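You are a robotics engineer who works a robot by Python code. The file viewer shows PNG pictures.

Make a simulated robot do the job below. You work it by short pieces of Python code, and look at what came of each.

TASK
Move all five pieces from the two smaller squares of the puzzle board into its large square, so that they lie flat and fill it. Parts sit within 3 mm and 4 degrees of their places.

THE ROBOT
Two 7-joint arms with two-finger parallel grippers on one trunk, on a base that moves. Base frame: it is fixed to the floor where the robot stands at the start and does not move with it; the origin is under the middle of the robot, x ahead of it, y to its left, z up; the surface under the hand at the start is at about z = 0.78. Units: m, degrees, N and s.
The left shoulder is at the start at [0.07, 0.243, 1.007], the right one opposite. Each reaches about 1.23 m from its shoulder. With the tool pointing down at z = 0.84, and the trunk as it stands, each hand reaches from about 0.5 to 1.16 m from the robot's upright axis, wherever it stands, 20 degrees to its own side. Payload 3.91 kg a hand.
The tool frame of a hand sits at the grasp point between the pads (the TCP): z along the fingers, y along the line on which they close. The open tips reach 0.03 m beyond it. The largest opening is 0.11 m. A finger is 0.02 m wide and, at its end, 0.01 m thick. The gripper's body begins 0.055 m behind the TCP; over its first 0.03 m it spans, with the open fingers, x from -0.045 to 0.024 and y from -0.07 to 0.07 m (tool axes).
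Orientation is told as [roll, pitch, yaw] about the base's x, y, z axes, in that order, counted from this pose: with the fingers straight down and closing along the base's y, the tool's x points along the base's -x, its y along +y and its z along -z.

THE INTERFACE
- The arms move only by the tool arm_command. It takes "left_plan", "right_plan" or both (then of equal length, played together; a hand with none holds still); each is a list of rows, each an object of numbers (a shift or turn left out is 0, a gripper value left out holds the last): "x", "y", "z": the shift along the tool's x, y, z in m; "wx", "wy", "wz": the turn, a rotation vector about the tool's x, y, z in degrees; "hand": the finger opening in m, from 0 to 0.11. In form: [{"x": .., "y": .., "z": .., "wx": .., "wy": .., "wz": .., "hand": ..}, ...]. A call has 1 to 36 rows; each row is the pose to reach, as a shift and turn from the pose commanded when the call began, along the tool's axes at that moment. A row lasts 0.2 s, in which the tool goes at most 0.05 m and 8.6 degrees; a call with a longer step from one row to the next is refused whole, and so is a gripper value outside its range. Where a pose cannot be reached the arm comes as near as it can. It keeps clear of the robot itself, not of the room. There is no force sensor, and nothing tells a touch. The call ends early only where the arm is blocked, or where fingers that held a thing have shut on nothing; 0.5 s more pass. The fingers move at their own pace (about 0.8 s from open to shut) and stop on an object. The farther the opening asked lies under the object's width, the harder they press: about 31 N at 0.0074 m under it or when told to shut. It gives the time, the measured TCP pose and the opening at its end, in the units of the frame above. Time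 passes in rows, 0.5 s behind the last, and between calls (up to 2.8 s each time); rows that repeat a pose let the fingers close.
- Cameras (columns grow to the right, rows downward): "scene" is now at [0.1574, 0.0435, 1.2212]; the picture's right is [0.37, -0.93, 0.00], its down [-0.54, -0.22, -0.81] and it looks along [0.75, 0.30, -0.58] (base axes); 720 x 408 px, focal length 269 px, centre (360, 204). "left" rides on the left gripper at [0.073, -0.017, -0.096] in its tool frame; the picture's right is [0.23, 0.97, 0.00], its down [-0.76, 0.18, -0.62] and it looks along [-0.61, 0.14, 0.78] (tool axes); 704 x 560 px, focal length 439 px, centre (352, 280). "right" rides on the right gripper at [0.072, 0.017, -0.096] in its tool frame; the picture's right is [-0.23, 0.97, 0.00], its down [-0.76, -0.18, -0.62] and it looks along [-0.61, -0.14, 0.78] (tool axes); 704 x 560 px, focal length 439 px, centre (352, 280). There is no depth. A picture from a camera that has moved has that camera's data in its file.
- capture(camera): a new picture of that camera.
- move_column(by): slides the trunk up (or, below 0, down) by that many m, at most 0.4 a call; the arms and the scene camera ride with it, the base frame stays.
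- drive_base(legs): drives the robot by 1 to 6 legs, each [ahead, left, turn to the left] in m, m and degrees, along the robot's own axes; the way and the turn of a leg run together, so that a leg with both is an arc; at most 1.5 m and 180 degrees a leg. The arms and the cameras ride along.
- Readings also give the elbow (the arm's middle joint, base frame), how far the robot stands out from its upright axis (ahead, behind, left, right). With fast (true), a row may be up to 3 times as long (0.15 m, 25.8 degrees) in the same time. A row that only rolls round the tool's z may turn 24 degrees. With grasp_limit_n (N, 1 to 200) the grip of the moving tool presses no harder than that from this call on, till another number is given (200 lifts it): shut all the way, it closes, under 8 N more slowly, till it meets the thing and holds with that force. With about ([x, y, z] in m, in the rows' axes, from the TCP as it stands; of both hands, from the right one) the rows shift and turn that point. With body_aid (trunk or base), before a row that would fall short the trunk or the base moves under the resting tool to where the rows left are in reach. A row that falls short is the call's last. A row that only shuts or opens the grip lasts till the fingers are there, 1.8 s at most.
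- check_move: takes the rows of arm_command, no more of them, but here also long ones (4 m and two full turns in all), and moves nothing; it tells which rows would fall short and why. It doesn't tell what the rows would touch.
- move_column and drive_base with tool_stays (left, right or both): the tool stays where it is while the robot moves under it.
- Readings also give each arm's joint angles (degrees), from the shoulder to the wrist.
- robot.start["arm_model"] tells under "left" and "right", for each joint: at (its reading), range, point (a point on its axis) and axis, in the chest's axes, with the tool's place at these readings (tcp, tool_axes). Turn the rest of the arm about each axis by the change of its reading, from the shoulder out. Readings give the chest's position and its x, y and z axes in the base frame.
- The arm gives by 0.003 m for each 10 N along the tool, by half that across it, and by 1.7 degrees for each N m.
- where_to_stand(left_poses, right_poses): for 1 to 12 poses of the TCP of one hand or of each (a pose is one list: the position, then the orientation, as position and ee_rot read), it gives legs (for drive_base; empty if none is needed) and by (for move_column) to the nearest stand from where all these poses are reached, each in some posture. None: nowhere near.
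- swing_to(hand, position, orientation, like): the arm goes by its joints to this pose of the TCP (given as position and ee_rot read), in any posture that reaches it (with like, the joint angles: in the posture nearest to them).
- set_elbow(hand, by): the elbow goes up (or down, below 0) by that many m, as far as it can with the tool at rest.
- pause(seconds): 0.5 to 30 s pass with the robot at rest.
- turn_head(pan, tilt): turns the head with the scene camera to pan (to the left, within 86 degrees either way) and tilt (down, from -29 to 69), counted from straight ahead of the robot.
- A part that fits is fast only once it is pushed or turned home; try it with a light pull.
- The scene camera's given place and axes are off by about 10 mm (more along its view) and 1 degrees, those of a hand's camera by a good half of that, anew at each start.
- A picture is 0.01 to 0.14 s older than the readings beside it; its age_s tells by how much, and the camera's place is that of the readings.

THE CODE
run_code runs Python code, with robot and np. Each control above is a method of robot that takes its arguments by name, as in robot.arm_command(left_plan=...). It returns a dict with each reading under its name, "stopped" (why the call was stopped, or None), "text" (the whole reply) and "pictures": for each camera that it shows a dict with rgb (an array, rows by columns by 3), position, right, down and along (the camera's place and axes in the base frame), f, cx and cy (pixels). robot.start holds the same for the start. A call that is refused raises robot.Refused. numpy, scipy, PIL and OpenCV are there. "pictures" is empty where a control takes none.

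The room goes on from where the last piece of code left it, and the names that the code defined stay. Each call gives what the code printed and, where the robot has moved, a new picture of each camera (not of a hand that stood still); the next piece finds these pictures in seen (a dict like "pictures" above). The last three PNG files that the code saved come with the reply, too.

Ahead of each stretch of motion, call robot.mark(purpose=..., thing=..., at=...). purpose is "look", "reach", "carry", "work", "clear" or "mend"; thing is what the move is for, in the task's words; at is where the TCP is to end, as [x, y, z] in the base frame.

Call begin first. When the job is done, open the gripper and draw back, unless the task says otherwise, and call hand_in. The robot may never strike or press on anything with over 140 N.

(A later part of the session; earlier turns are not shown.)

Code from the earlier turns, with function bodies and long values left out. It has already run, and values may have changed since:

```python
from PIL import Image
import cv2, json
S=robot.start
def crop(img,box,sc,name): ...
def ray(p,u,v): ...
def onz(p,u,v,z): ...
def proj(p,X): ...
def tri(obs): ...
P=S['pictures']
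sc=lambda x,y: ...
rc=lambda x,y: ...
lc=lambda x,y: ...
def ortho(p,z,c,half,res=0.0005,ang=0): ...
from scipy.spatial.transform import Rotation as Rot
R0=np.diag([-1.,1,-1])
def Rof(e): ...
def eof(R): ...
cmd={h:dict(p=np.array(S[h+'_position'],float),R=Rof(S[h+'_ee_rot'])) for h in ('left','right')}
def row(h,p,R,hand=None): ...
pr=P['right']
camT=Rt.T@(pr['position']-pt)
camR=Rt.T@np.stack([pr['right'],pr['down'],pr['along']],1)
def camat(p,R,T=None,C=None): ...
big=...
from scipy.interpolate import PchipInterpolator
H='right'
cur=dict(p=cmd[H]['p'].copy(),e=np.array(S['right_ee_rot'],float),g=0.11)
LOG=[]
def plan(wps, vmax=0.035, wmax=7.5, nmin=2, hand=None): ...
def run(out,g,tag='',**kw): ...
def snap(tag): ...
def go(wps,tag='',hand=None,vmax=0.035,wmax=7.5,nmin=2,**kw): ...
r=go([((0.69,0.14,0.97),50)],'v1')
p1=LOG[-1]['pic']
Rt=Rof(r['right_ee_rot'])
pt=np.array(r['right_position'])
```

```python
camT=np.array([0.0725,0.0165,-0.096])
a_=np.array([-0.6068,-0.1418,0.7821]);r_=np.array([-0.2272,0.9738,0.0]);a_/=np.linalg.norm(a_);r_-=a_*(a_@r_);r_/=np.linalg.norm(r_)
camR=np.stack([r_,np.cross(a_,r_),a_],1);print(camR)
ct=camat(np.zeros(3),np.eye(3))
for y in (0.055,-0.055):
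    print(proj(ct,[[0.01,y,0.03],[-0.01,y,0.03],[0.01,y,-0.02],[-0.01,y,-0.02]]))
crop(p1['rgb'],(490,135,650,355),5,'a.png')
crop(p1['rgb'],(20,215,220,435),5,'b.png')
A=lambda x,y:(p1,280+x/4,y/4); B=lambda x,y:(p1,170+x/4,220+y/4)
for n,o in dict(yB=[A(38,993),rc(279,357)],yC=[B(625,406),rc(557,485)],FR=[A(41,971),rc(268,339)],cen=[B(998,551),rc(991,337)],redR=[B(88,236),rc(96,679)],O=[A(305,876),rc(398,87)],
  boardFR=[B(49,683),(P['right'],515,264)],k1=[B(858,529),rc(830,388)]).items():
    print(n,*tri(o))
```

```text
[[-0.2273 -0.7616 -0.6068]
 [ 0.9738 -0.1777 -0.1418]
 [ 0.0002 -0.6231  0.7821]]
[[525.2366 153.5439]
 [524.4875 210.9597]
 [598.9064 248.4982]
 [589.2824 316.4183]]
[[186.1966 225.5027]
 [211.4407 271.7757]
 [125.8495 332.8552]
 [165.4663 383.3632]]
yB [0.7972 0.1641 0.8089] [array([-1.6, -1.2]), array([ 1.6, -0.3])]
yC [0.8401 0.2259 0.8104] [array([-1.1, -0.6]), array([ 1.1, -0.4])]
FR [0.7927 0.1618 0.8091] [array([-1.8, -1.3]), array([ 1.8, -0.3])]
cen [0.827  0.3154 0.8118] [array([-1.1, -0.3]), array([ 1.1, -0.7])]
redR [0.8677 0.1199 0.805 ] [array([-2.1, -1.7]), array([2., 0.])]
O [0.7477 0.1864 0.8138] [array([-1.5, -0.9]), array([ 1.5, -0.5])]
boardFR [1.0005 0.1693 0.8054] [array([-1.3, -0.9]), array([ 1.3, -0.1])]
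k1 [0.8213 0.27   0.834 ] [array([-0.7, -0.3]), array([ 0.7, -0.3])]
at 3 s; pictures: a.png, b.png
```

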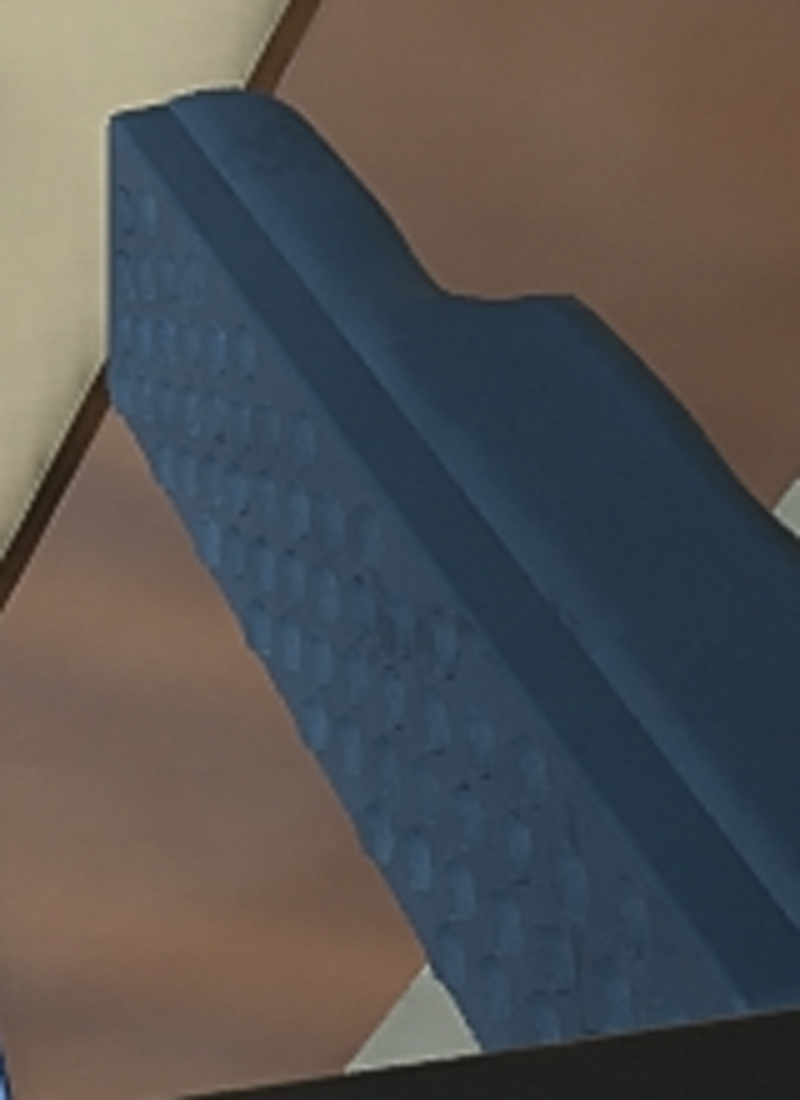

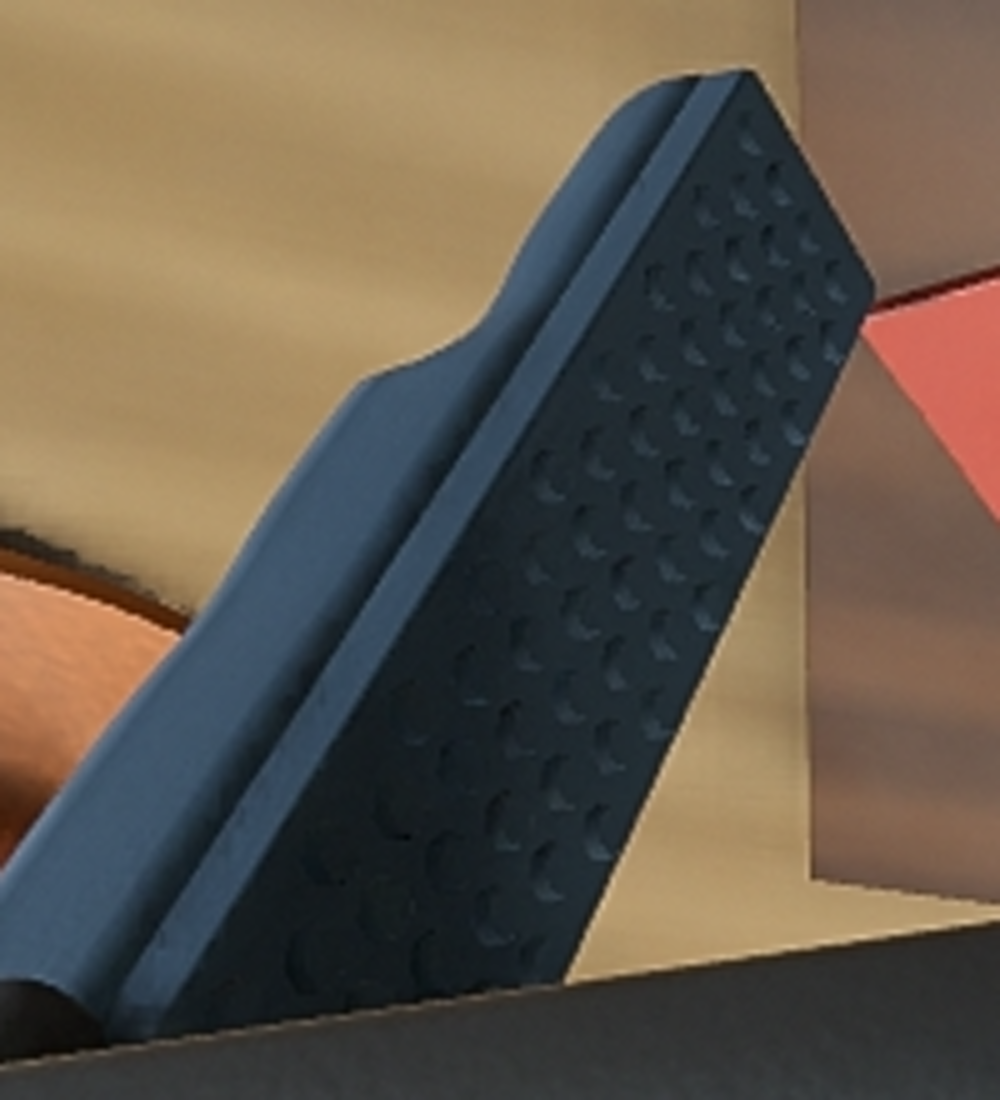

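```python
from scipy.optimize import least_squares
def toolpose(pic):
    M=np.stack([pic['right'],pic['down'],pic['along']],1); U_,_,V_=np.linalg.svd(M); M=U_@V_
    R=M@camR.T; return pic['position']-R@camT,R
def r2(a): a=np.radians(a); return np.array([[np.cos(a),-np.sin(a)],[np.sin(a),np.cos(a)]])
# parameters: name -> value ; PRI: name -> (mean, sigma)
X=dict(mT=np.zeros(3),mR=np.zeros(3),board=np.array([0.70,0.21,0.80,24.]),L=np.array([0.074]),dep=np.array([0.006]),up=np.array([0.002]),
       yel=np.array([-0.074,0.08,0.074,0.08,0.035,0.143]),shape=np.array([0.146,31.,0.0003]),knob=np.array([0.0065,0.026]),fing=np.array([0.01,0.055,0.03]),
       S0=np.array([0.0,0.015,156.]),K1=np.array([-0.016,0.15,0.]),K2=np.array([-0.08,0.135,0.]),K3=np.array([-0.098,0.195,0.]),RD=np.array([0.09,0.137,0.]))
PRI=dict(mT=(np.zeros(3),0.004),mR=(np.zeros(3),0.5),fing=(np.array([0.01,0.055,0.03]),np.array([0.0007,0.0005,0.0007])),shape=(np.array([0.146,31,0.0003]),np.array([1,100,0.0003])))
def W(X,uv,dz=0):
    b=X['board']; uv=np.asarray(uv,float); xy=uv@r2(b[3]-90).T+b[:2]
    return np.concatenate([xy,np.full(xy.shape[:-1]+(1,),b[2]+dz)],-1)
def toB(X,p): b=X['board']; return (np.asarray(p)[...,:2]-b[:2])@r2(b[3]-90)
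def inset(V,s):
    n=len(V);out=[]
    for i in range(n):
        e0=V[i]-V[i-1];e1=V[(i+1)%n]-V[i]
        n0=np.array([-e0[1],e0[0]])/np.linalg.norm(e0);n1=np.array([-e1[1],e1[0]])/np.linalg.norm(e1)
        out.append(V[i]+s*(n0+n1)/(1+n0@n1))
    return np.array(out)
def centroid(V):
    x,y=V.T;x1,y1=np.roll(V,-1,0).T;c=x*y1-x1*y
    return np.array([((x+x1)*c).sum(),((y+y1)*c).sum()])/(3*c.sum())
BASE=dict(S=0,K3=90,K2=180,K1=270)
def poly(X,kind,raw=False):
    c,al,s=X['shape'];a=c*np.sin(np.radians(al));b=c*np.cos(np.radians(al))
    if kind=='RD': V=np.array([[-1,-1],[1,-1],[1,1],[-1,1]])*a/2@r2(al).T
    else:
        V=np.array([[0,0],[c/2,0],[c/2-(a+b)/2*np.sin(np.radians(al)),(a+b)/2*np.cos(np.radians(al))],[0,c/2]])
        V=(V-centroid(V))@r2(BASE[kind]).T
    return V if raw else inset(V,s)
kindof=lambda n:'S' if n[0]=='S' else n[:2]
def pieceB(X,n): q=X[n]; return poly(X,kindof(n))@r2(q[2]).T+q[:2]
def mount(X): return camT+X['mT'],camR@Rot.from_rotvec(X['mR'],degrees=True).as_matrix()
def vpose(X,i):
    if 'tp' not in LOG[i]: LOG[i]['tp']=toolpose(LOG[i]['pic'])
    p,R=LOG[i]['tp']; d=X.get('v%d'%i,np.zeros(6))
    return p+d[:3],Rot.from_rotvec(d[3:],degrees=True).as_matrix()@R
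def vcam(X,i): return camat(*vpose(X,i),*mount(X))
def addview(i): X['v%d'%i]=np.zeros(6); PRI['v%d'%i]=(np.zeros(6),np.array([.0004]*3+[.1]*3))
addview(0);addview(1)
sq=np.array([[-1,-1],[1,-1],[1,1],[-1,1.]])
fL=lambda k,low=0:(lambda X:W(X,sq[k]*X['L'][0],-low*X['dep'][0]))
fY=lambda k:(lambda X:W(X,X['yel'][2*k:2*k+2],0.0002))
fP=lambda n,k,low=0:(lambda X:W(X,pieceB(X,n)[k],-X['dep'][0] if low else X['up'][0]))
fK=lambda n:(lambda X:W(X,X[n][:2],X['up'][0]+X['knob'][1]))
PTS=[(1,fL(0),A(1211,322)),(1,fL(1),A(199,53)),(1,fL(2),A(41,971)),(1,fL(3),A(797,1112)),(1,fL(2,1),A(47,947)),(1,fL(3,1),A(789,1089)),
 (1,fY(0),A(792,1134)),(1,fY(1),A(37,993)),(1,fY(2),B(625,406)),(0,fY(1),rc(278,357)),(0,fY(2),rc(557,486)),(0,fL(2),rc(268,339)),
 (1,fP('S0',0),A(305,876)),(1,fP('S0',1),A(618,1070)),(1,fP('S0',2),A(732,544)),(1,fP('S0',3),A(581,538)),(1,fP('S0',2,1),A(722,519)),(1,fP('S0',3,1),A(574,512)),(1,fP('S0',0,1),A(303,851)),(0,fP('S0',0),rc(398,87)),
 (1,fK('S0'),A(573,843)),(1,fK('K1'),B(858,529)),(0,fK('K1'),rc(830,388)),(1,fK('K2'),B(1180,522)),(1,fK('RD'),B(336,407)),
 (1,fP('K1',0),B(996,550)),(1,fP('K1',1),B(1110,315)),(1,fP('K1',2),B(638,427)),(1,fP('K1',3),B(679,502)),(0,fP('K1',0),rc(989,338)),(0,fP('K1',1),rc(912,33)),(0,fP('K1',2),rc(582,494)),(0,fP('K1',3),rc(662,531)),
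 (1,fP('K2',0),B(1000,550)),(1,fP('K2',2),B(1230,279)),(1,fP('K2',3),B(1114,314)),
 (1,fP('RD',0),B(451,129)),(1,fP('RD',1),B(88,237)),(1,fP('RD',2),B(274,499)),(1,fP('RD',3),B(602,414)),(0,fP('RD',0),rc(270,384)),(0,fP('RD',1),rc(97,679)),(0,fP('RD',3),rc(543,507))]
FP=[((1,1),(512,158.2)),((-1,1),(511.8,214.4)),((1,-1),(170.2,228.6)),((-1,-1),(195.6,273))]
def base_res(X):
    out=[];cams={}
    for i,f,o in PTS:
        if i not in cams: cams[i]=vcam(X,i)
        out.append((proj(cams[i],f(X))-o[1:])/0.5)
    ct=camat(np.zeros(3),np.eye(3),*mount(X)); w,g,z=X['fing']
    for (sx,sy),o in FP: out.append((proj(ct,[sx*w,sy*g,z])-o)/1.0)
    return np.concatenate(out)
def solve(names,fun,show=True,loss='soft_l1'):
    idx=np.cumsum([0]+[len(X[n]) for n in names])
    def un(x):
        Y=dict(X)
        for k,n in enumerate(names): Y[n]=x[idx[k]:idx[k+1]]
        return Y
    def f(x):
        Y=un(x); return np.concatenate([fun(Y)]+[(Y[n]-PRI[n][0])/PRI[n][1] for n in names if n in PRI])
    s=least_squares(f,np.concatenate([X[n] for n in names]),x_scale='jac',loss=loss,f_scale=2.0,max_nfev=30)
    X.update({n:v.copy() for n,v in un(s.x).items()})
    sd=np.sqrt(np.diag(np.linalg.pinv(s.jac.T@s.jac,rcond=1e-16,hermitian=True)))
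    if show:
        print('rms',np.sqrt(np.mean(s.fun**2)),len(s.fun))
        for k,n in enumerate(names):
            if show is True or n in show: print(' ',n,X[n],'+-',sd[idx[k]:idx[k+1]])
    return s
s=solve([n for n in X if n!='K3'],base_res)
print(base_res(X).reshape(-1,2).round(1).tolist())
print(W(X,X['S0'][:2]))
```

```text
rms 2.95009800176081 118
  mT [-0.0006  0.0037  0.0008] +- [0.0008 0.0007 0.0013]
  mR [ 0.1476  0.3876 -0.2735] +- [0.1539 0.2173 0.1385]
  board [ 0.6969  0.2074  0.7984 24.0912] +- [0.001  0.0015 0.0032 0.2208]
  L [0.0743] +- [0.0007]
  dep [0.0078] +- [0.0006]
  up [0.0019] +- [0.0008]
  yel [-0.0753  0.0795  0.0743  0.0791  0.0333  0.1464] +- [0.0009 0.001  0.0008 0.0008 0.0005 0.0014]
  shape [ 0.1472 31.6521  0.0001] +- [0.0016 0.1152 0.0002]
  knob [62.1641  0.0185] +- [0.     0.0013]
  fing [0.0097 0.0554 0.03  ] +- [0.0002 0.0005 0.0007]
  S0 [ -0.005    0.0221 158.1138] +- [0.0003 0.0004 0.2011]
  K1 [-0.0229  0.1447 -0.0222] +- [0.0004 0.0014 0.2484]
  K2 [-0.0835  0.1368  0.6806] +- [0.0009 0.0014 0.409 ]
  RD [0.091  0.136  0.1499] +- [0.0009 0.0012 0.2397]
  v0 [ 0.      0.0002  0.0001  0.0834 -0.0185  0.0019] +- [0.0004 0.0004 0.0004 0.0985 0.0931 0.0867]
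  v1 [-0.     -0.0002 -0.0001 -0.0634 -0.0261 -0.0118] +- [0.0004 0.0004 0.0004 0.0983 0.0924 0.0883]
[[-0.2, -0.1], [0.5, -0.2], [0.1, 0.1], [0.3, 0.0], [-0.8, 0.5], [-0.3, -0.5], [0.0, 0.0], [0.0, -0.0], [0.4, 0.2], [-0.0, 0.0], [-0.4, 0.1], [0.5, -0.0], [0.2, 0.2], [1.0, -1.2], [1.1, -0.3], [0.1, -1.5], [-0.2, 1.1], [-0.6, 0.5], [0.8, -1.1], [-0.4, -0.4], [-7.1, 13.0], [16.9, -8.4], [8.9, -16.2], [0.8, 4.2], [1.7, -6.7], [-1.3, 1.1], [-0.4, -1.1], [0.2, 1.4], [-1.5, 0.5], [0.0, 0.4], [-0.1, 1.7], [-0.7, 0.4], [-0.9, 0.1], [-0.3, 0.3], [0.4, -0.2], [-1.0, -2.3], [-0.3, 1.0], [-1.3, 0.4], [0.1, -0.3], [-0.0, 0.6], [-0.0, 0.5], [0.5, -0.5], [-0.2, 0.1], [-0.2, 0.1], [-0.1, -0.4], [0.1, -0.1], [0.2, 0.7]]
[0.715  0.221  0.7984]
at 3 s; pictures: none, as the robot has not moved
```

```python
for k in ['S','K1','K2','K3','RD']: X['o'+k]=np.zeros(2); PRI['o'+k]=(np.zeros(2),0.02)
X['knob']=np.array([0.0065,0.026]); PRI['knob']=(X['knob'].copy(),np.array([0.001,0.005]))
def knobB(X,n): q=X[n]; return q[:2]+r2(q[2])@X['o'+kindof(n)]
fK=lambda n:(lambda X:W(X,knobB(X,n),X['up'][0]+X['knob'][1]))
fKb=lambda n:(lambda X:W(X,knobB(X,n),X['up'][0]))
PTS[20:25]=[(1,fK('S0'),A(573,843)),(1,fK('K1'),B(858,529)),(0,fK('K1'),rc(830,388)),(1,fK('K2'),B(1180,522)),(1,fK('RD'),B(336,407))]
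PTS+=[(1,fKb('S0'),A(552,775)),(1,fKb('K1'),B(851,453)),(1,fKb('K2'),B(1161,446)),(1,fKb('RD'),B(353,331)),(0,fKb('K1'),rc(783,364)),(0,fKb('RD'),rc(318,603))]
PRI['shape']=(np.array([0.146,31,0.0003]),np.array([1,100,0.001]))
s=solve([n for n in X if n not in('K3','oK3')],base_res)
print(base_res(X).reshape(-1,2).round(1).tolist())
print(fKb('S0')(X))
for k in ['S','K1','K2']: print(k,r2(-BASE[k])@X['o'+k])
```

```text
rms 0.5951512744005212 140
  mT [-0.0008  0.004   0.0009] +- [0.0008 0.0006 0.0013]
  mR [ 0.1613  0.2918 -0.2614] +- [0.151  0.2121 0.1383]
  board [ 0.6972  0.2076  0.7975 24.0439] +- [0.001  0.0015 0.0031 0.22  ]
  L [0.0744] +- [0.0007]
  dep [0.0079] +- [0.0006]
  up [0.0018] +- [0.0008]
  yel [-0.0755  0.0797  0.0745  0.0792  0.0335  0.1466] +- [0.0009 0.0009 0.0007 0.0008 0.0005 0.0013]
  shape [ 0.1482 31.6841  0.0003] +- [0.0018 0.1233 0.0003]
  knob [0.0065 0.0217] +- [0.001  0.0004]
  fing [0.0097 0.0554 0.03  ] +- [0.0002 0.0005 0.0007]
  S0 [ -0.005    0.0223 158.0199] +- [0.0003 0.0004 0.1945]
  K1 [-0.0232  0.1447 -0.0046] +- [0.0004 0.0013 0.2462]
  K2 [-0.0841  0.1376  0.6644] +- [0.0009 0.0014 0.4246]
  RD [0.0912 0.1362 0.1324] +- [0.0008 0.0012 0.2419]
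  v0 [ 0.0001  0.0002  0.      0.1081 -0.0083 -0.0217] +- [0.0004 0.0004 0.0004 0.1037 0.0924 0.0856]
  v1 [-0.0001 -0.0002 -0.     -0.0629 -0.0425  0.0006] +- [0.0004 0.0004 0.0004 0.098  0.094  0.0868]
  oS [-0.0032  0.0064] +- [0.0004 0.0003]
  oK1 [0.0064 0.0036] +- [0.0003 0.0004]
  oK2 [ 0.0033 -0.006 ] +- [0.0005 0.0006]
  oRD [0.0002 0.0013] +- [0.0003 0.0005]
[[-0.2, -0.0], [0.4, -0.2], [0.1, -0.1], [0.3, 0.1], [-0.7, 0.3], [-0.3, -0.6], [0.0, 0.0], [0.0, -0.3], [0.3, -0.2], [0.2, 0.3], [-0.1, 0.3], [0.8, 0.2], [-0.1, 0.3], [0.4, -1.0], [0.6, 0.1], [0.1, -1.2], [-0.6, 1.5], [-0.5, 0.8], [0.5, -0.9], [-0.2, 0.1], [-1.0, -1.0], [0.5, 0.1], [0.2, 1.3], [0.5, -0.2], [-0.3, 0.5], [-0.7, 0.4], [0.1, -1.7], [0.6, 0.8], [-1.2, -0.3], [1.0, -0.5], [0.6, 0.7], [-0.1, 0.1], [-0.5, -0.4], [0.1, 0.9], [0.4, 0.7], [-0.5, -1.6], [-0.1, 0.2], [-1.2, -0.4], [0.3, -0.8], [0.3, 0.2], [0.1, 0.4], [0.6, -0.2], [0.4, 0.0], [1.0, 1.1], [0.7, 0.3], [-0.5, 0.2], [0.3, 1.3], [-1.4, -0.8], [-1.3, -1.5], [-0.3, -0.0], [-0.1, -0.5], [0.1, 0.0], [0.2, 0.8]]
[0.7093 0.2178 0.7993]
S [-0.0032  0.0064]
K1 [-0.0036  0.0064]
K2 [-0.0033  0.006 ]
at 3 s; pictures: none, as the robot has not moved
```

```python
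k=fKb('S0')(X)
robot.mark(purpose='reach',thing='the blue piece lying askew in the large square',at=[float(k[0]),float(k[1]),0.834])
r=go([((k[0],k[1],0.872),55)],'v2',hand=0.044,vmax=0.03)
p2=LOG[-1]['pic']; addview(2)
```

```text
v2 7 rows; stopped: None | cmd [ 0.7093  0.2178  0.872   0.      0.     55.    ] | read [0.709, 0.2173, 0.8741] [0.0, 0.2, 54.8] 0.0438 [93.6, 7.8, -87.2, 91.6, -86.7, 93.0, -150.9]
at 5 s; pictures: scene, right
```

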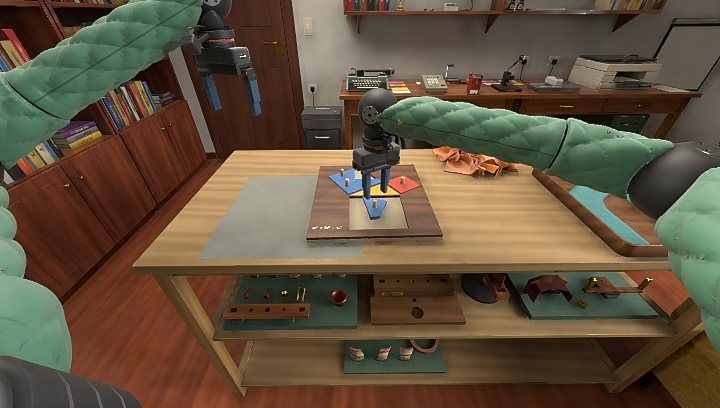

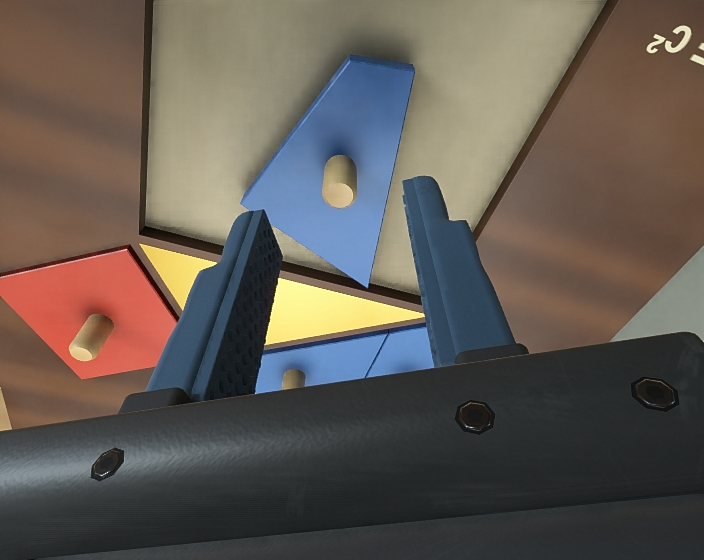

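```python
from scipy.ndimage import map_coordinates, gaussian_filter1d
LOG[0]['gap']=0.11;LOG[1]['gap']=0.11;LOG[2]['gap']=0.0438
for i in range(3): LOG[i]['pcs']=['S0','K1','K2','K3','RD']
X['K3']=np.r_[X['K1'][:2]+poly(X,'K1',1)[0]-poly(X,'K3',1)[0],0.]; X['oK3']=r2(90)@X['oS']; PRI['oK3']=(X['oK3'].copy(),0.001)
Q=lambda u,v:(p2,u,v)
PTS+=[(2,fL(2),Q(139,233.5)),(2,fY(1),Q(138.5,243)),(2,fP('S0',0),Q(240.5,205.5)),(2,fP('S0',1),Q(368.5,288)),(2,fP('S0',2),Q(415.5,70)),(2,fP('S0',3),Q(351,61)),(2,fP('RD',2),Q(81,379.5)),(2,fK('S0'),Q(341,195))]
s=solve([n for n in X if n not in('K3','oK3')],base_res,show=['mT','mR','board','v2'])
def piece3(X,n,i):
    # top polygon, bottom polygon, knob base, up vector (world); names ending in 'h' are held: pose in tool frame
    t=X['dep'][0]+X['up'][0]
    if n[-1]!='h':
        top=W(X,pieceB(X,n),X['up'][0]); upv=np.array([0,0,1.]); kb=W(X,knobB(X,n),X['up'][0])
    else:
        p,R=vpose(X,i) if np.ndim(i)==0 else (i[0],i[1:])
        q=X[n]; k=kindof(n); V=poly(X,k)-X['o'+k]; V=np.c_[V,np.zeros(4)]
        M=R@R0@Rot.from_rotvec([q[3],q[4],0],degrees=True).as_matrix()@Rot.from_euler('z',q[5],degrees=True).as_matrix()
        kb=p+R@q[:3]; top=V@M.T+kb; upv=M[:,2]
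    return top,top-t*upv,kb,upv
def edge3(X,e,i,cam):
    ty=e[0]
    if ty=='L': V=W(X,sq*X['L'][0])
    elif ty=='Lb': V=W(X,sq*X['L'][0],-X['dep'][0])
    elif ty=='Y': V=W(X,X['yel'].reshape(3,2),0.0002)
    elif ty=='T': V=piece3(X,e[2],i)[0]
    elif ty=='B': V=piece3(X,e[2],i)[1]
    elif ty=='K':
        _,_,kb,upv=piece3(X,e[2],i); d=np.cross(kb-cam['position'],upv); d*=X['knob'][0]/np.linalg.norm(d)*(1 if e[1] else -1)
        return kb+d,kb+d+upv*X['knob'][1]*0.9,kb
    a,b=V[e[1]],V[(e[1]+1)%len(V)]; c=V.mean(0)
    if ty=='L': c=(a+b)/2+0.1*((a+b)/2-c)
    return a,b,c
def hullmask(uv,grow):
    m=np.zeros((560,704),np.uint8); cv2.fillConvexPoly(m,cv2.convexHull(np.clip(np.round(uv-0.5),-5000,5000).astype(np.int32)),1)
    return cv2.dilate(m,np.ones((2*grow+1,)*2,np.uint8))>0
def masks(i):
    cam=vcam(X,i); ct=camat(np.zeros(3),np.eye(3),*mount(X)); g=LOG[i]['gap']/2
    M={'grip':hullmask(np.array([[0,428],[704,327],[704,560],[0,560.]]),4)}
    for sy in (1,-1):
        for (z0,z1,th,w) in [(0.031,0.0,0.0115,0.0105),(0.008,-0.055,0.017,0.0105),(-0.035,-0.055,0.018,0.013)]:
            M['grip']|=hullmask(proj(ct,[[x,sy*y,z] for x in(-w,w) for y in(g,g+th) for z in(z0,z1)]),4)
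    an=np.linspace(0,6.28,16); circ=np.c_[np.cos(an),np.sin(an),0*an]*X['knob'][0]
    for n in LOG[i]['pcs']:
        t,b,kb,upv=piece3(X,n,i)
        M['k'+n]=hullmask(proj(cam,np.r_[kb+circ,kb+circ+upv*X['knob'][1]]),4)
        M[n]=hullmask(proj(cam,np.r_[t,b]),2)
    return M
OBS={}
def measure(i,edges=None,rng=3.0,skip=()):
    cam=vcam(X,i); img=LOG[i]['pic']['rgb'].astype(float); M=masks(i); pcs=LOG[i]['pcs']; out=[]
    if edges is None:
        edges=[('L',k) for k in range(4)]+[('Lb',k) for k in range(4)]+[('Y',k) for k in range(3)]
        for n in pcs: edges+=[('T',k,n) for k in range(4)]+[('B',k,n) for k in range(4) if len(n)>2 or n[0]=='S']+[('K',k,n) for k in range(2)]
    for e in edges:
        if e in skip: continue
        a,b,c=edge3(X,e,i,cam)
        if min((a-cam['position'])@cam['along'],(b-cam['position'])@cam['along'])<0.02: continue
        ua,ub,uc=proj(cam,[a,b,c]); ln=np.linalg.norm(ub-ua); d=(ub-ua)/ln; nn=np.array([-d[1],d[0]])
        if nn@(uc-ua)>0: nn=-nn
        if e[0] in('B','Lb'):
            a2,b2,_=edge3(X,(('T',)+e[1:]) if e[0]=='B' else ('L',e[1]),i,cam); wv=(proj(cam,(a2+b2)/2)-ua)@nn
            if e[0]=='B':
                if wv>-4.5: continue
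                nn=-nn
            elif wv<4.5: continue
        m=M['grip'].copy()
        for n in pcs:
            own=len(e)>2 and e[2]==n
            if not(own and e[0]=='K'): m|=M['k'+n]
            if not own and (n[-1]=='h' or e[0] in('Lb',) or (e[0]=='B' and e[2][-1]!='h') or (e[0]=='L' and (len(n)>2 or n[0]=='S'))):
                m|=M[n] if (n[-1]=='h' or e[0]!='L') else hullmask(proj(cam,piece3(X,n,i)[0]),2)
        pts=[]; ss=np.arange(-rng-1,rng+1.01,0.25)
        for t in np.arange(5,ln-4,4.):
            u=ua+d*t
            if not(5<u[0]<699 and 5<u[1]<555) or m[int(u[1]),int(u[0])]: continue
            G=u+ss[:,None,None]*nn+np.arange(-1.5,2)[None,:,None]*d
            prof=np.stack([map_coordinates(img[...,ch],[G[...,1]-.5,G[...,0]-.5],order=1,mode='nearest').mean(1) for ch in range(3)],1)
            gr=np.linalg.norm(gaussian_filter1d(prof,2.2,axis=0,order=1,mode='nearest'),axis=1)*4
            pk=[j for j in range(4,len(ss)-4) if gr[j]>=gr[j-1] and gr[j]>gr[j+1] and gr[j]>max(9,0.5*gr.max())]
            if not pk: continue
            j=pk[0]; off=ss[j]+0.25*0.5*(gr[j-1]-gr[j+1])/(gr[j-1]-2*gr[j]+gr[j+1]); pts.append((t,off))
        if len(pts)<3: continue
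        pts=np.array(pts); ok=np.abs(pts[:,1]-np.median(pts[:,1]))<max(2,rng*.7)
        for it in range(4):
            if ok.sum()<3: break
            co=np.polyfit(pts[ok,0],pts[ok,1],1); rs=pts[:,1]-np.polyval(co,pts[:,0]); ok=np.abs(rs)<max(0.35,2.2*np.median(np.abs(rs))*1.48)
        if ok.sum()<3: continue
        tt=pts[ok,0]; te=tt.mean()+np.array([-1,1])*tt.std()*1.3
        sig=np.sqrt(0.25**2+(0.6**2+4*rs[ok].var())/ok.sum()*2)*(1.6 if e[0] in('K','B','Lb') else 1)
        out.append((e,ua+te[:,None]*d+np.polyval(co,te)[:,None]*nn,nn,sig,ua+tt[:,None]*d+pts[ok,1][:,None]*nn))
    OBS[i]=out
def edge_res(X,views=None,raw=False):
    out=[]
    for i in (OBS if views is None else views):
        cam=vcam(X,i)
        for e,pts,nn,sig,_ in OBS[i]:
            a,b,c=edge3(X,e,i,cam); ua,ub=proj(cam,[a,b]); d=(ub-ua)/np.linalg.norm(ub-ua); n=np.array([-d[1],d[0]]); n*=np.sign(n@nn)
            out.append((i,e,((pts-ua)@n).round(2)) if raw else (pts-ua)@n/sig)
    return out if raw else np.concatenate(out)
def fing_res(X):
    ct=camat(np.zeros(3),np.eye(3),*mount(X)); w,g,z=X['fing']
    return np.concatenate([(proj(ct,[sx*w,sy*g,z])-o) for (sx,sy),o in FP])
def overlay(i,name,box=(0,0,704,430),sc=2.5,extra=()):
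    x0,y0,x1,y1=box; c=cv2.resize(LOG[i]['pic']['rgb'][y0:y1,x0:x1],None,fx=sc,fy=sc,interpolation=cv2.INTER_CUBIC).copy(); cam=vcam(X,i)
    T=lambda u:np.round(((np.asarray(u)-[x0,y0])*sc-.5)*16).astype(np.int32)
    for V,col in [(W(X,sq*X['L'][0]),(0,255,0))]+[(piece3(X,n,i)[0],(255,255,255)) for n in LOG[i]['pcs']]+[(V,(255,0,255)) for V in extra]:
        if ((V-cam['position'])@cam['along']).min()>0.01: cv2.polylines(c,[T(proj(cam,V))],True,col,1,cv2.LINE_AA,4)
    for o in OBS.get(i,[]):
        for u in o[4]: cv2.circle(c,tuple(int(v) for v in T(u)),24,(255,60,0),-1,cv2.LINE_AA,4)
    Image.fromarray(c).save(name)
KP=PTS[20:25]+[PTS[-1]]
def kp_res(X): return np.concatenate([(proj(vcam(X,i),f(X))-o[1:])/0.8 for i,f,o in KP])
allres=lambda X:np.r_[edge_res(X),fing_res(X),kp_res(X)]
import time;t0=time.time()
for it in range(2):
    for i in range(3): measure(i,rng=3.0-it)
    s=solve(list(X),allres,show=bool(it))
print(time.time()-t0)
overlay(2,'a.png');overlay(1,'b.png')
print([x for x in edge_res(X,raw=True) if np.abs(x[2]).max()>0.6]); print(fKb('S0')(X))
```

```text
rms 0.6489008912614981 162
  mT [-0.0005  0.0038  0.0009] +- [0.0007 0.0005 0.0013]
  mR [ 0.0822  0.3859 -0.2529] +- [0.1352 0.1623 0.1262]
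  board [ 0.6972  0.2077  0.7982 24.0342] +- [0.0007 0.0007 0.0019 0.1904]
  v2 [-0.     -0.0001 -0.0001  0.0206  0.0195  0.0593] +- [0.0003 0.0004 0.0004 0.0958 0.0892 0.0827]
rms 0.5399905776287443 212
  mT [-0.0002  0.0042  0.0003] +- [0.0007 0.0004 0.0013]
  mR [ 0.1096  0.2741 -0.2305] +- [0.0914 0.1349 0.1225]
  board [ 0.6971  0.2075  0.7985 24.0182] +- [0.0007 0.0007 0.0018 0.1699]
  L [0.0746] +- [0.0003]
  dep [0.0077] +- [0.0002]
  up [0.0024] +- [0.0003]
  yel [-0.0747  0.0794  0.0746  0.0793  0.0333  0.1461] +- [0.0005 0.0003 0.0003 0.0003 0.0003 0.0005]
  shape [ 0.1485 31.88    0.0005] +- [0.001  0.0742 0.0002]
  knob [0.0065 0.0228] +- [0.0001 0.0012]
  fing [0.0098 0.0557 0.03  ] +- [0.0002 0.0005 0.0007]
  S0 [ -0.0043   0.0221 157.7307] +- [0.0001 0.0002 0.1223]
  K1 [-0.0226  0.1437 -0.1028] +- [0.0002 0.0005 0.1693]
  K2 [-0.0834  0.1369  0.0808] +- [0.0003 0.0006 0.2455]
  K3 [-63254.5577 -83852.5141  -5684.4132] +- [0. 0. 0.]
  RD [ 0.0914  0.1358 -0.1356] +- [0.0003 0.0005 0.1618]
  v0 [ 0.      0.0004  0.      0.0784  0.0086 -0.0732] +- [0.0004 0.0004 0.0004 0.086  0.084  0.0739]
  v1 [ 0.0001 -0.0002  0.0002 -0.0518  0.0067  0.0009] +- [0.0003 0.0003 0.0003 0.0799 0.0741 0.0665]
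  oS [-0.0032  0.0071] +- [0.0004 0.0005]
  oK1 [0.0067 0.0028] +- [0.0005 0.0011]
  oK2 [ 0.0037 -0.007 ] +- [0.0009 0.0014]
  oK3 [-0.0064 -0.0032] +- [0.001 0.001]
  oRD [-0.0002 -0.0003] +- [0.0004 0.001 ]
  v2 [-0.0002 -0.0002 -0.0003  0.0222 -0.0373  0.0384] +- [0.0003 0.0003 0.0004 0.0778 0.0745 0.0688]
20.834957361221313
[(0, ('T', 0, 'S0'), array([ 0.05, -0.7 ])), (2, ('T', 2, 'S0'), array([-1.13, -0.02])), (2, ('T', 3, 'S0'), array([-1.29,  0.28])), (2, ('B', 2, 'S0'), array([-0.63, -0.51]))]
[0.7086 0.2171 0.801 ]
at 5 s; pictures: a.png, b.png
```

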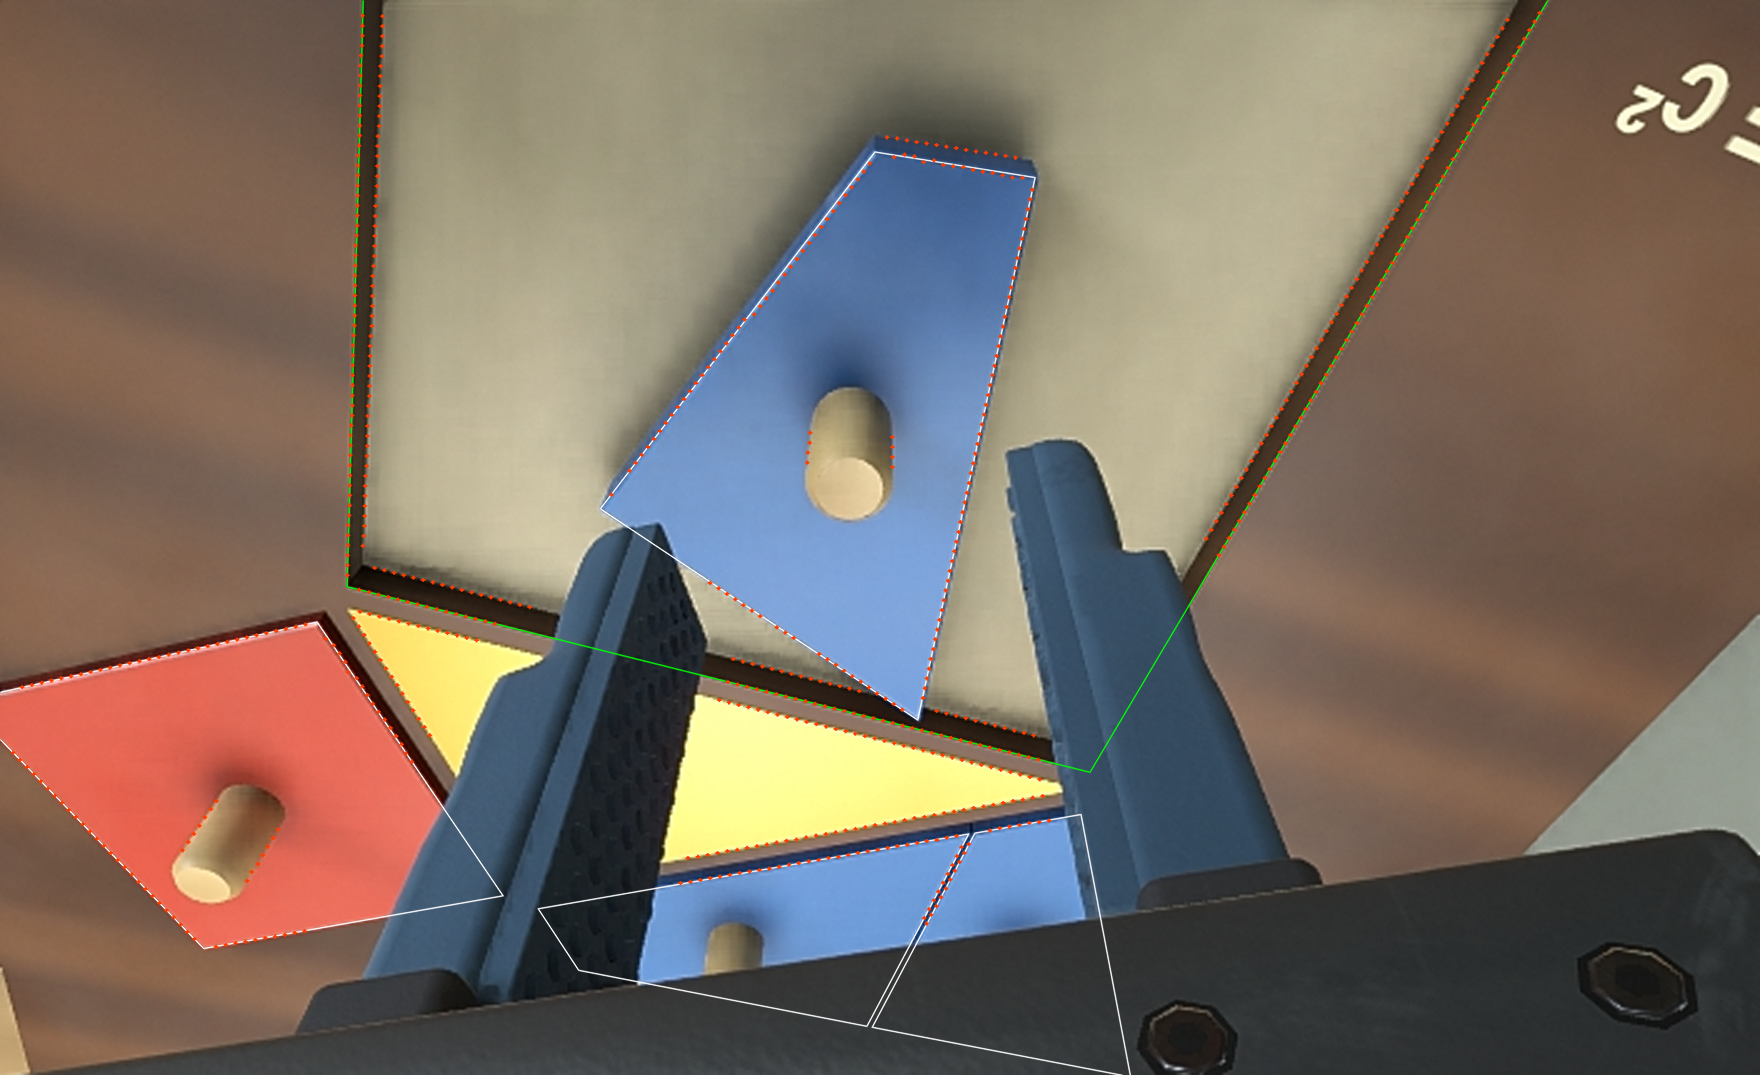

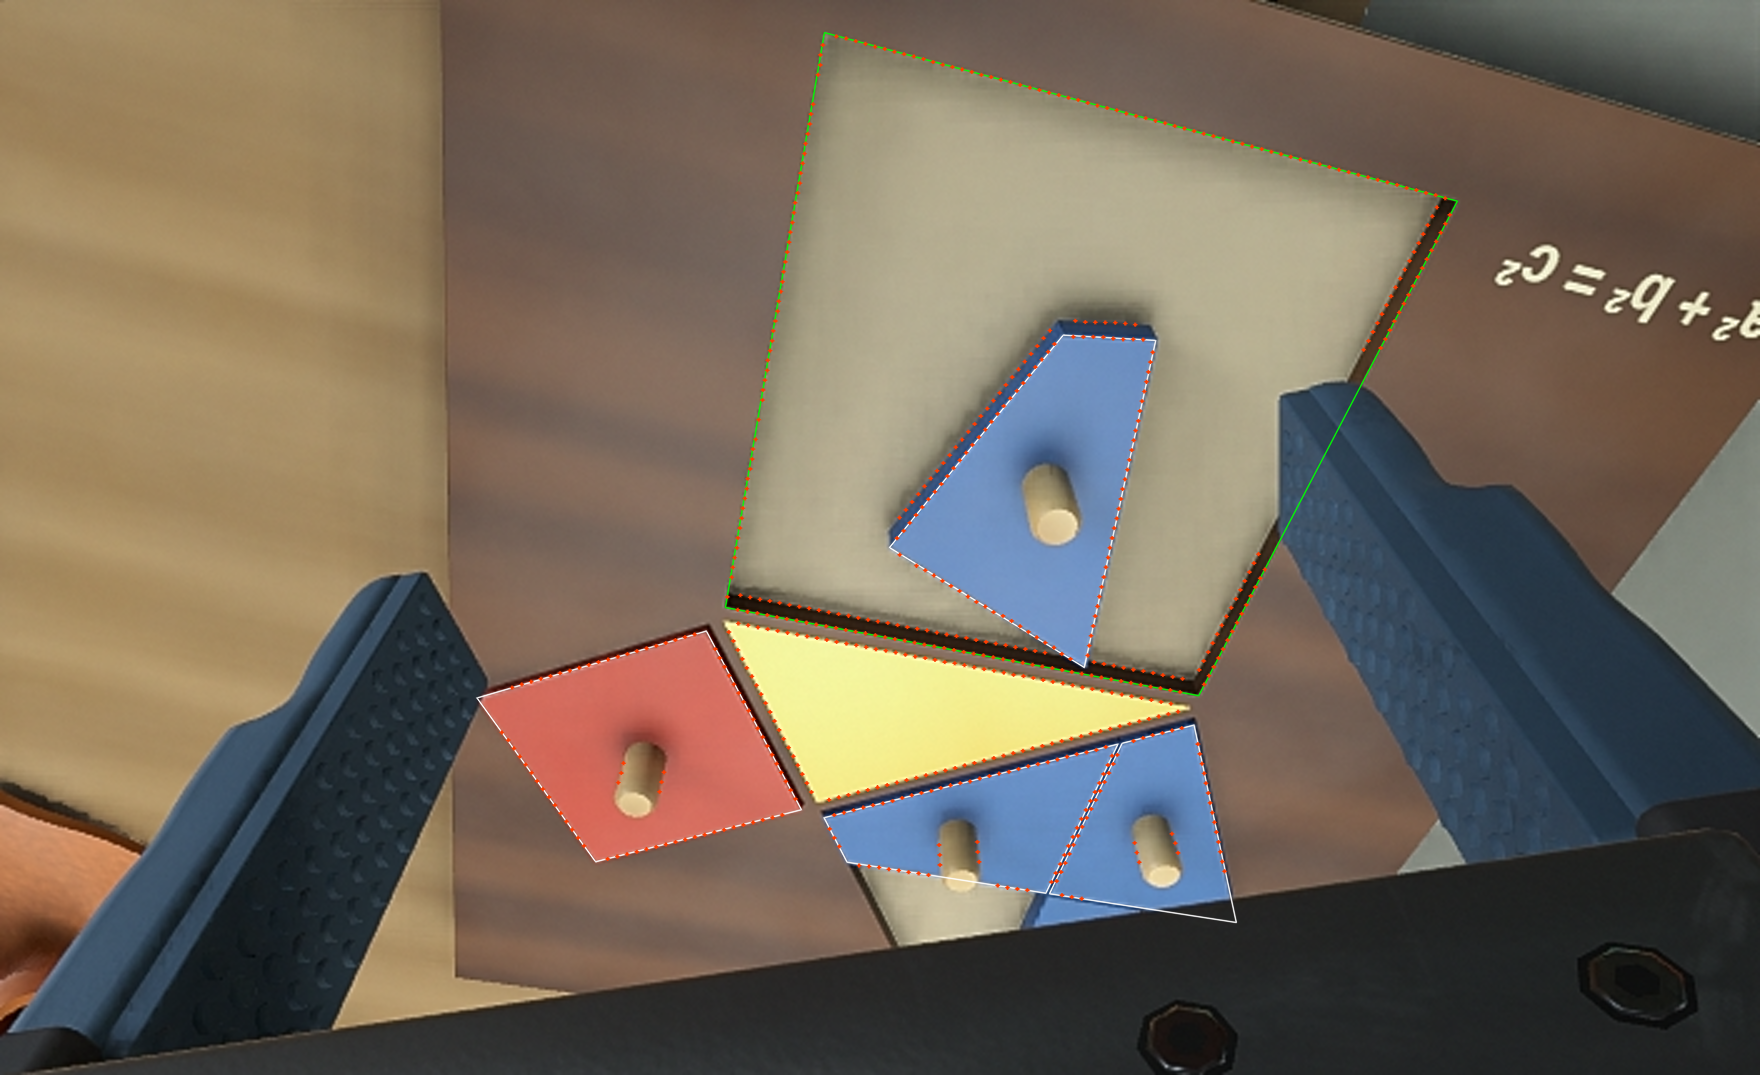

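```python
X['K3']=np.r_[X['K1'][:2]+poly(X,'K1',1)[0]-poly(X,'K3',1)[0],0.]; PRI['K3']=(X['K3'].copy(),np.array([.002,.002,1.]))
def actual(i=-1):
    i=i%len(LOG); p,R=vpose(X,i); return p,eof(R)
for i in range(3): print(actual(i)[0]-LOG[i]['cp'],actual(i)[1]-LOG[i]['ce'])
k=fKb('S0')(X); pa,ea=actual()
tgt=cur['p']+(k+[0,0,0.0345]-pa)
o,g=plan([(tgt,55)],vmax=0.015)
o=np.r_[o,o[-1:]]; g=g+[0.0]
r=run(o,g,'grip S')
```

```text
[-0.0005 -0.0006  0.0001] [0.0606 0.0117 0.0355]
[-0.0014 -0.0008  0.0024] [ 0.3127 -0.0197 -0.1508]
[-0.0012 -0.001   0.0018] [ 0.0666  0.201  -0.2531]
grip S 6 rows; stopped: None | cmd [ 0.7098  0.2181  0.8337  0.      0.     55.    ] | read [0.7091, 0.2178, 0.8358] [0.0, 0.2, 55.2] 0.0115 [91.6, 7.8, -88.9, 91.8, -88.9, 91.1, -151.2]
at 7 s; pictures: scene, right
```

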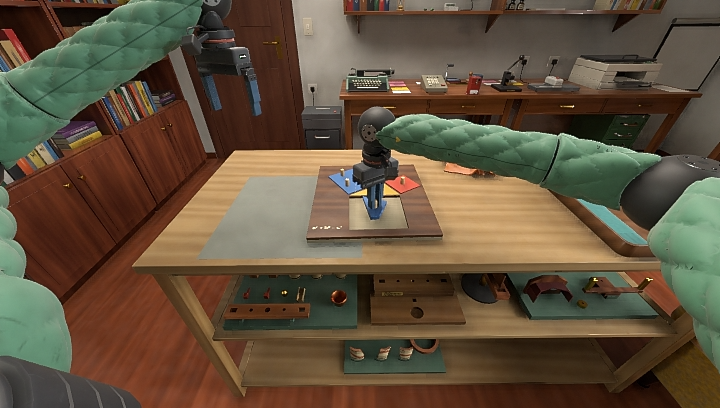

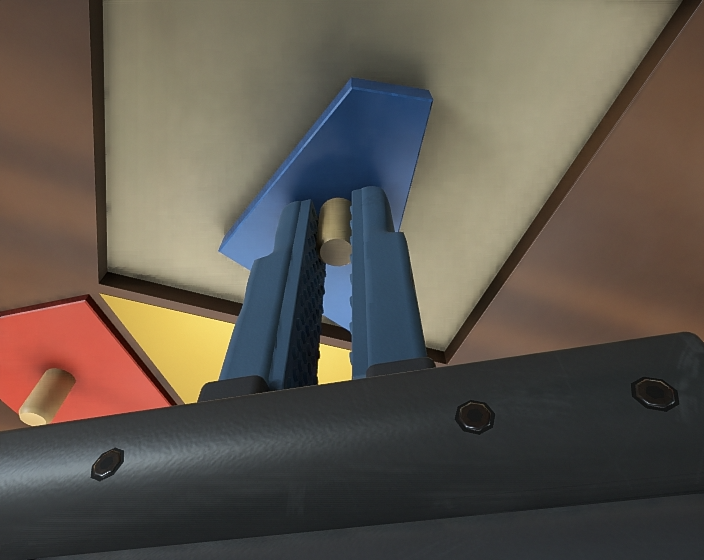

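```python
i=3;addview(i);LOG[i]['gap']=0.0125;X['S1']=X['S0'].copy();LOG[i]['pcs']=['S1','K1','K2','K3','RD']
for rng in (5,3,2):
    measure(i,rng=rng); solve(['v3','S1'],lambda X:edge_res(X,[3]),show=rng==2)
print(edge_res(X,[3],raw=True))
overlay(3,'a.png'); crop(LOG[3]['pic']['rgb'],(205,65,455,345),5,'b.png')
```

```text
rms 1.2991913797256829 42
  v3 [-0.0008 -0.0002 -0.001   0.0588 -0.0187 -0.1083] +- [0.0002 0.0001 0.0001 0.0743 0.0601 0.0359]
  S1 [ -0.0049   0.0222 157.7094] +- [0.0001 0.0002 0.13  ]
[(3, ('L', 1), array([-0.19, -0.02])), (3, ('L', 2), array([ 0.02, -0.08])), (3, ('L', 3), array([-0.09,  0.2 ])), (3, ('Lb', 1), array([-0.17, -0.2 ])), (3, ('Lb', 2), array([-0.3 , -0.22])), (3, ('Lb', 3), array([0.08, 0.59])), (3, ('Y', 0), array([-0.25, -0.22])), (3, ('Y', 1), array([-0.14, -0.23])), (3, ('T', 0, 'S1'), array([-0.2 , -0.22])), (3, ('T', 1, 'S1'), array([-0.3 , -0.05])), (3, ('T', 2, 'S1'), array([-0.69, -0.48])), (3, ('T', 3, 'S1'), array([-0.59, -0.45])), (3, ('B', 2, 'S1'), array([-1.6 , -1.62])), (3, ('B', 3, 'S1'), array([-1.34, -1.06])), (3, ('T', 0, 'RD'), array([0.03, 0.12])), (3, ('T', 3, 'RD'), array([-0.27, -1.09])), (3, ('K', 0, 'RD'), array([ 0.11, -0.03])), (3, ('K', 1, 'RD'), array([-0.08, -0.12]))]
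at 7 s; pictures: a.png, b.png
```

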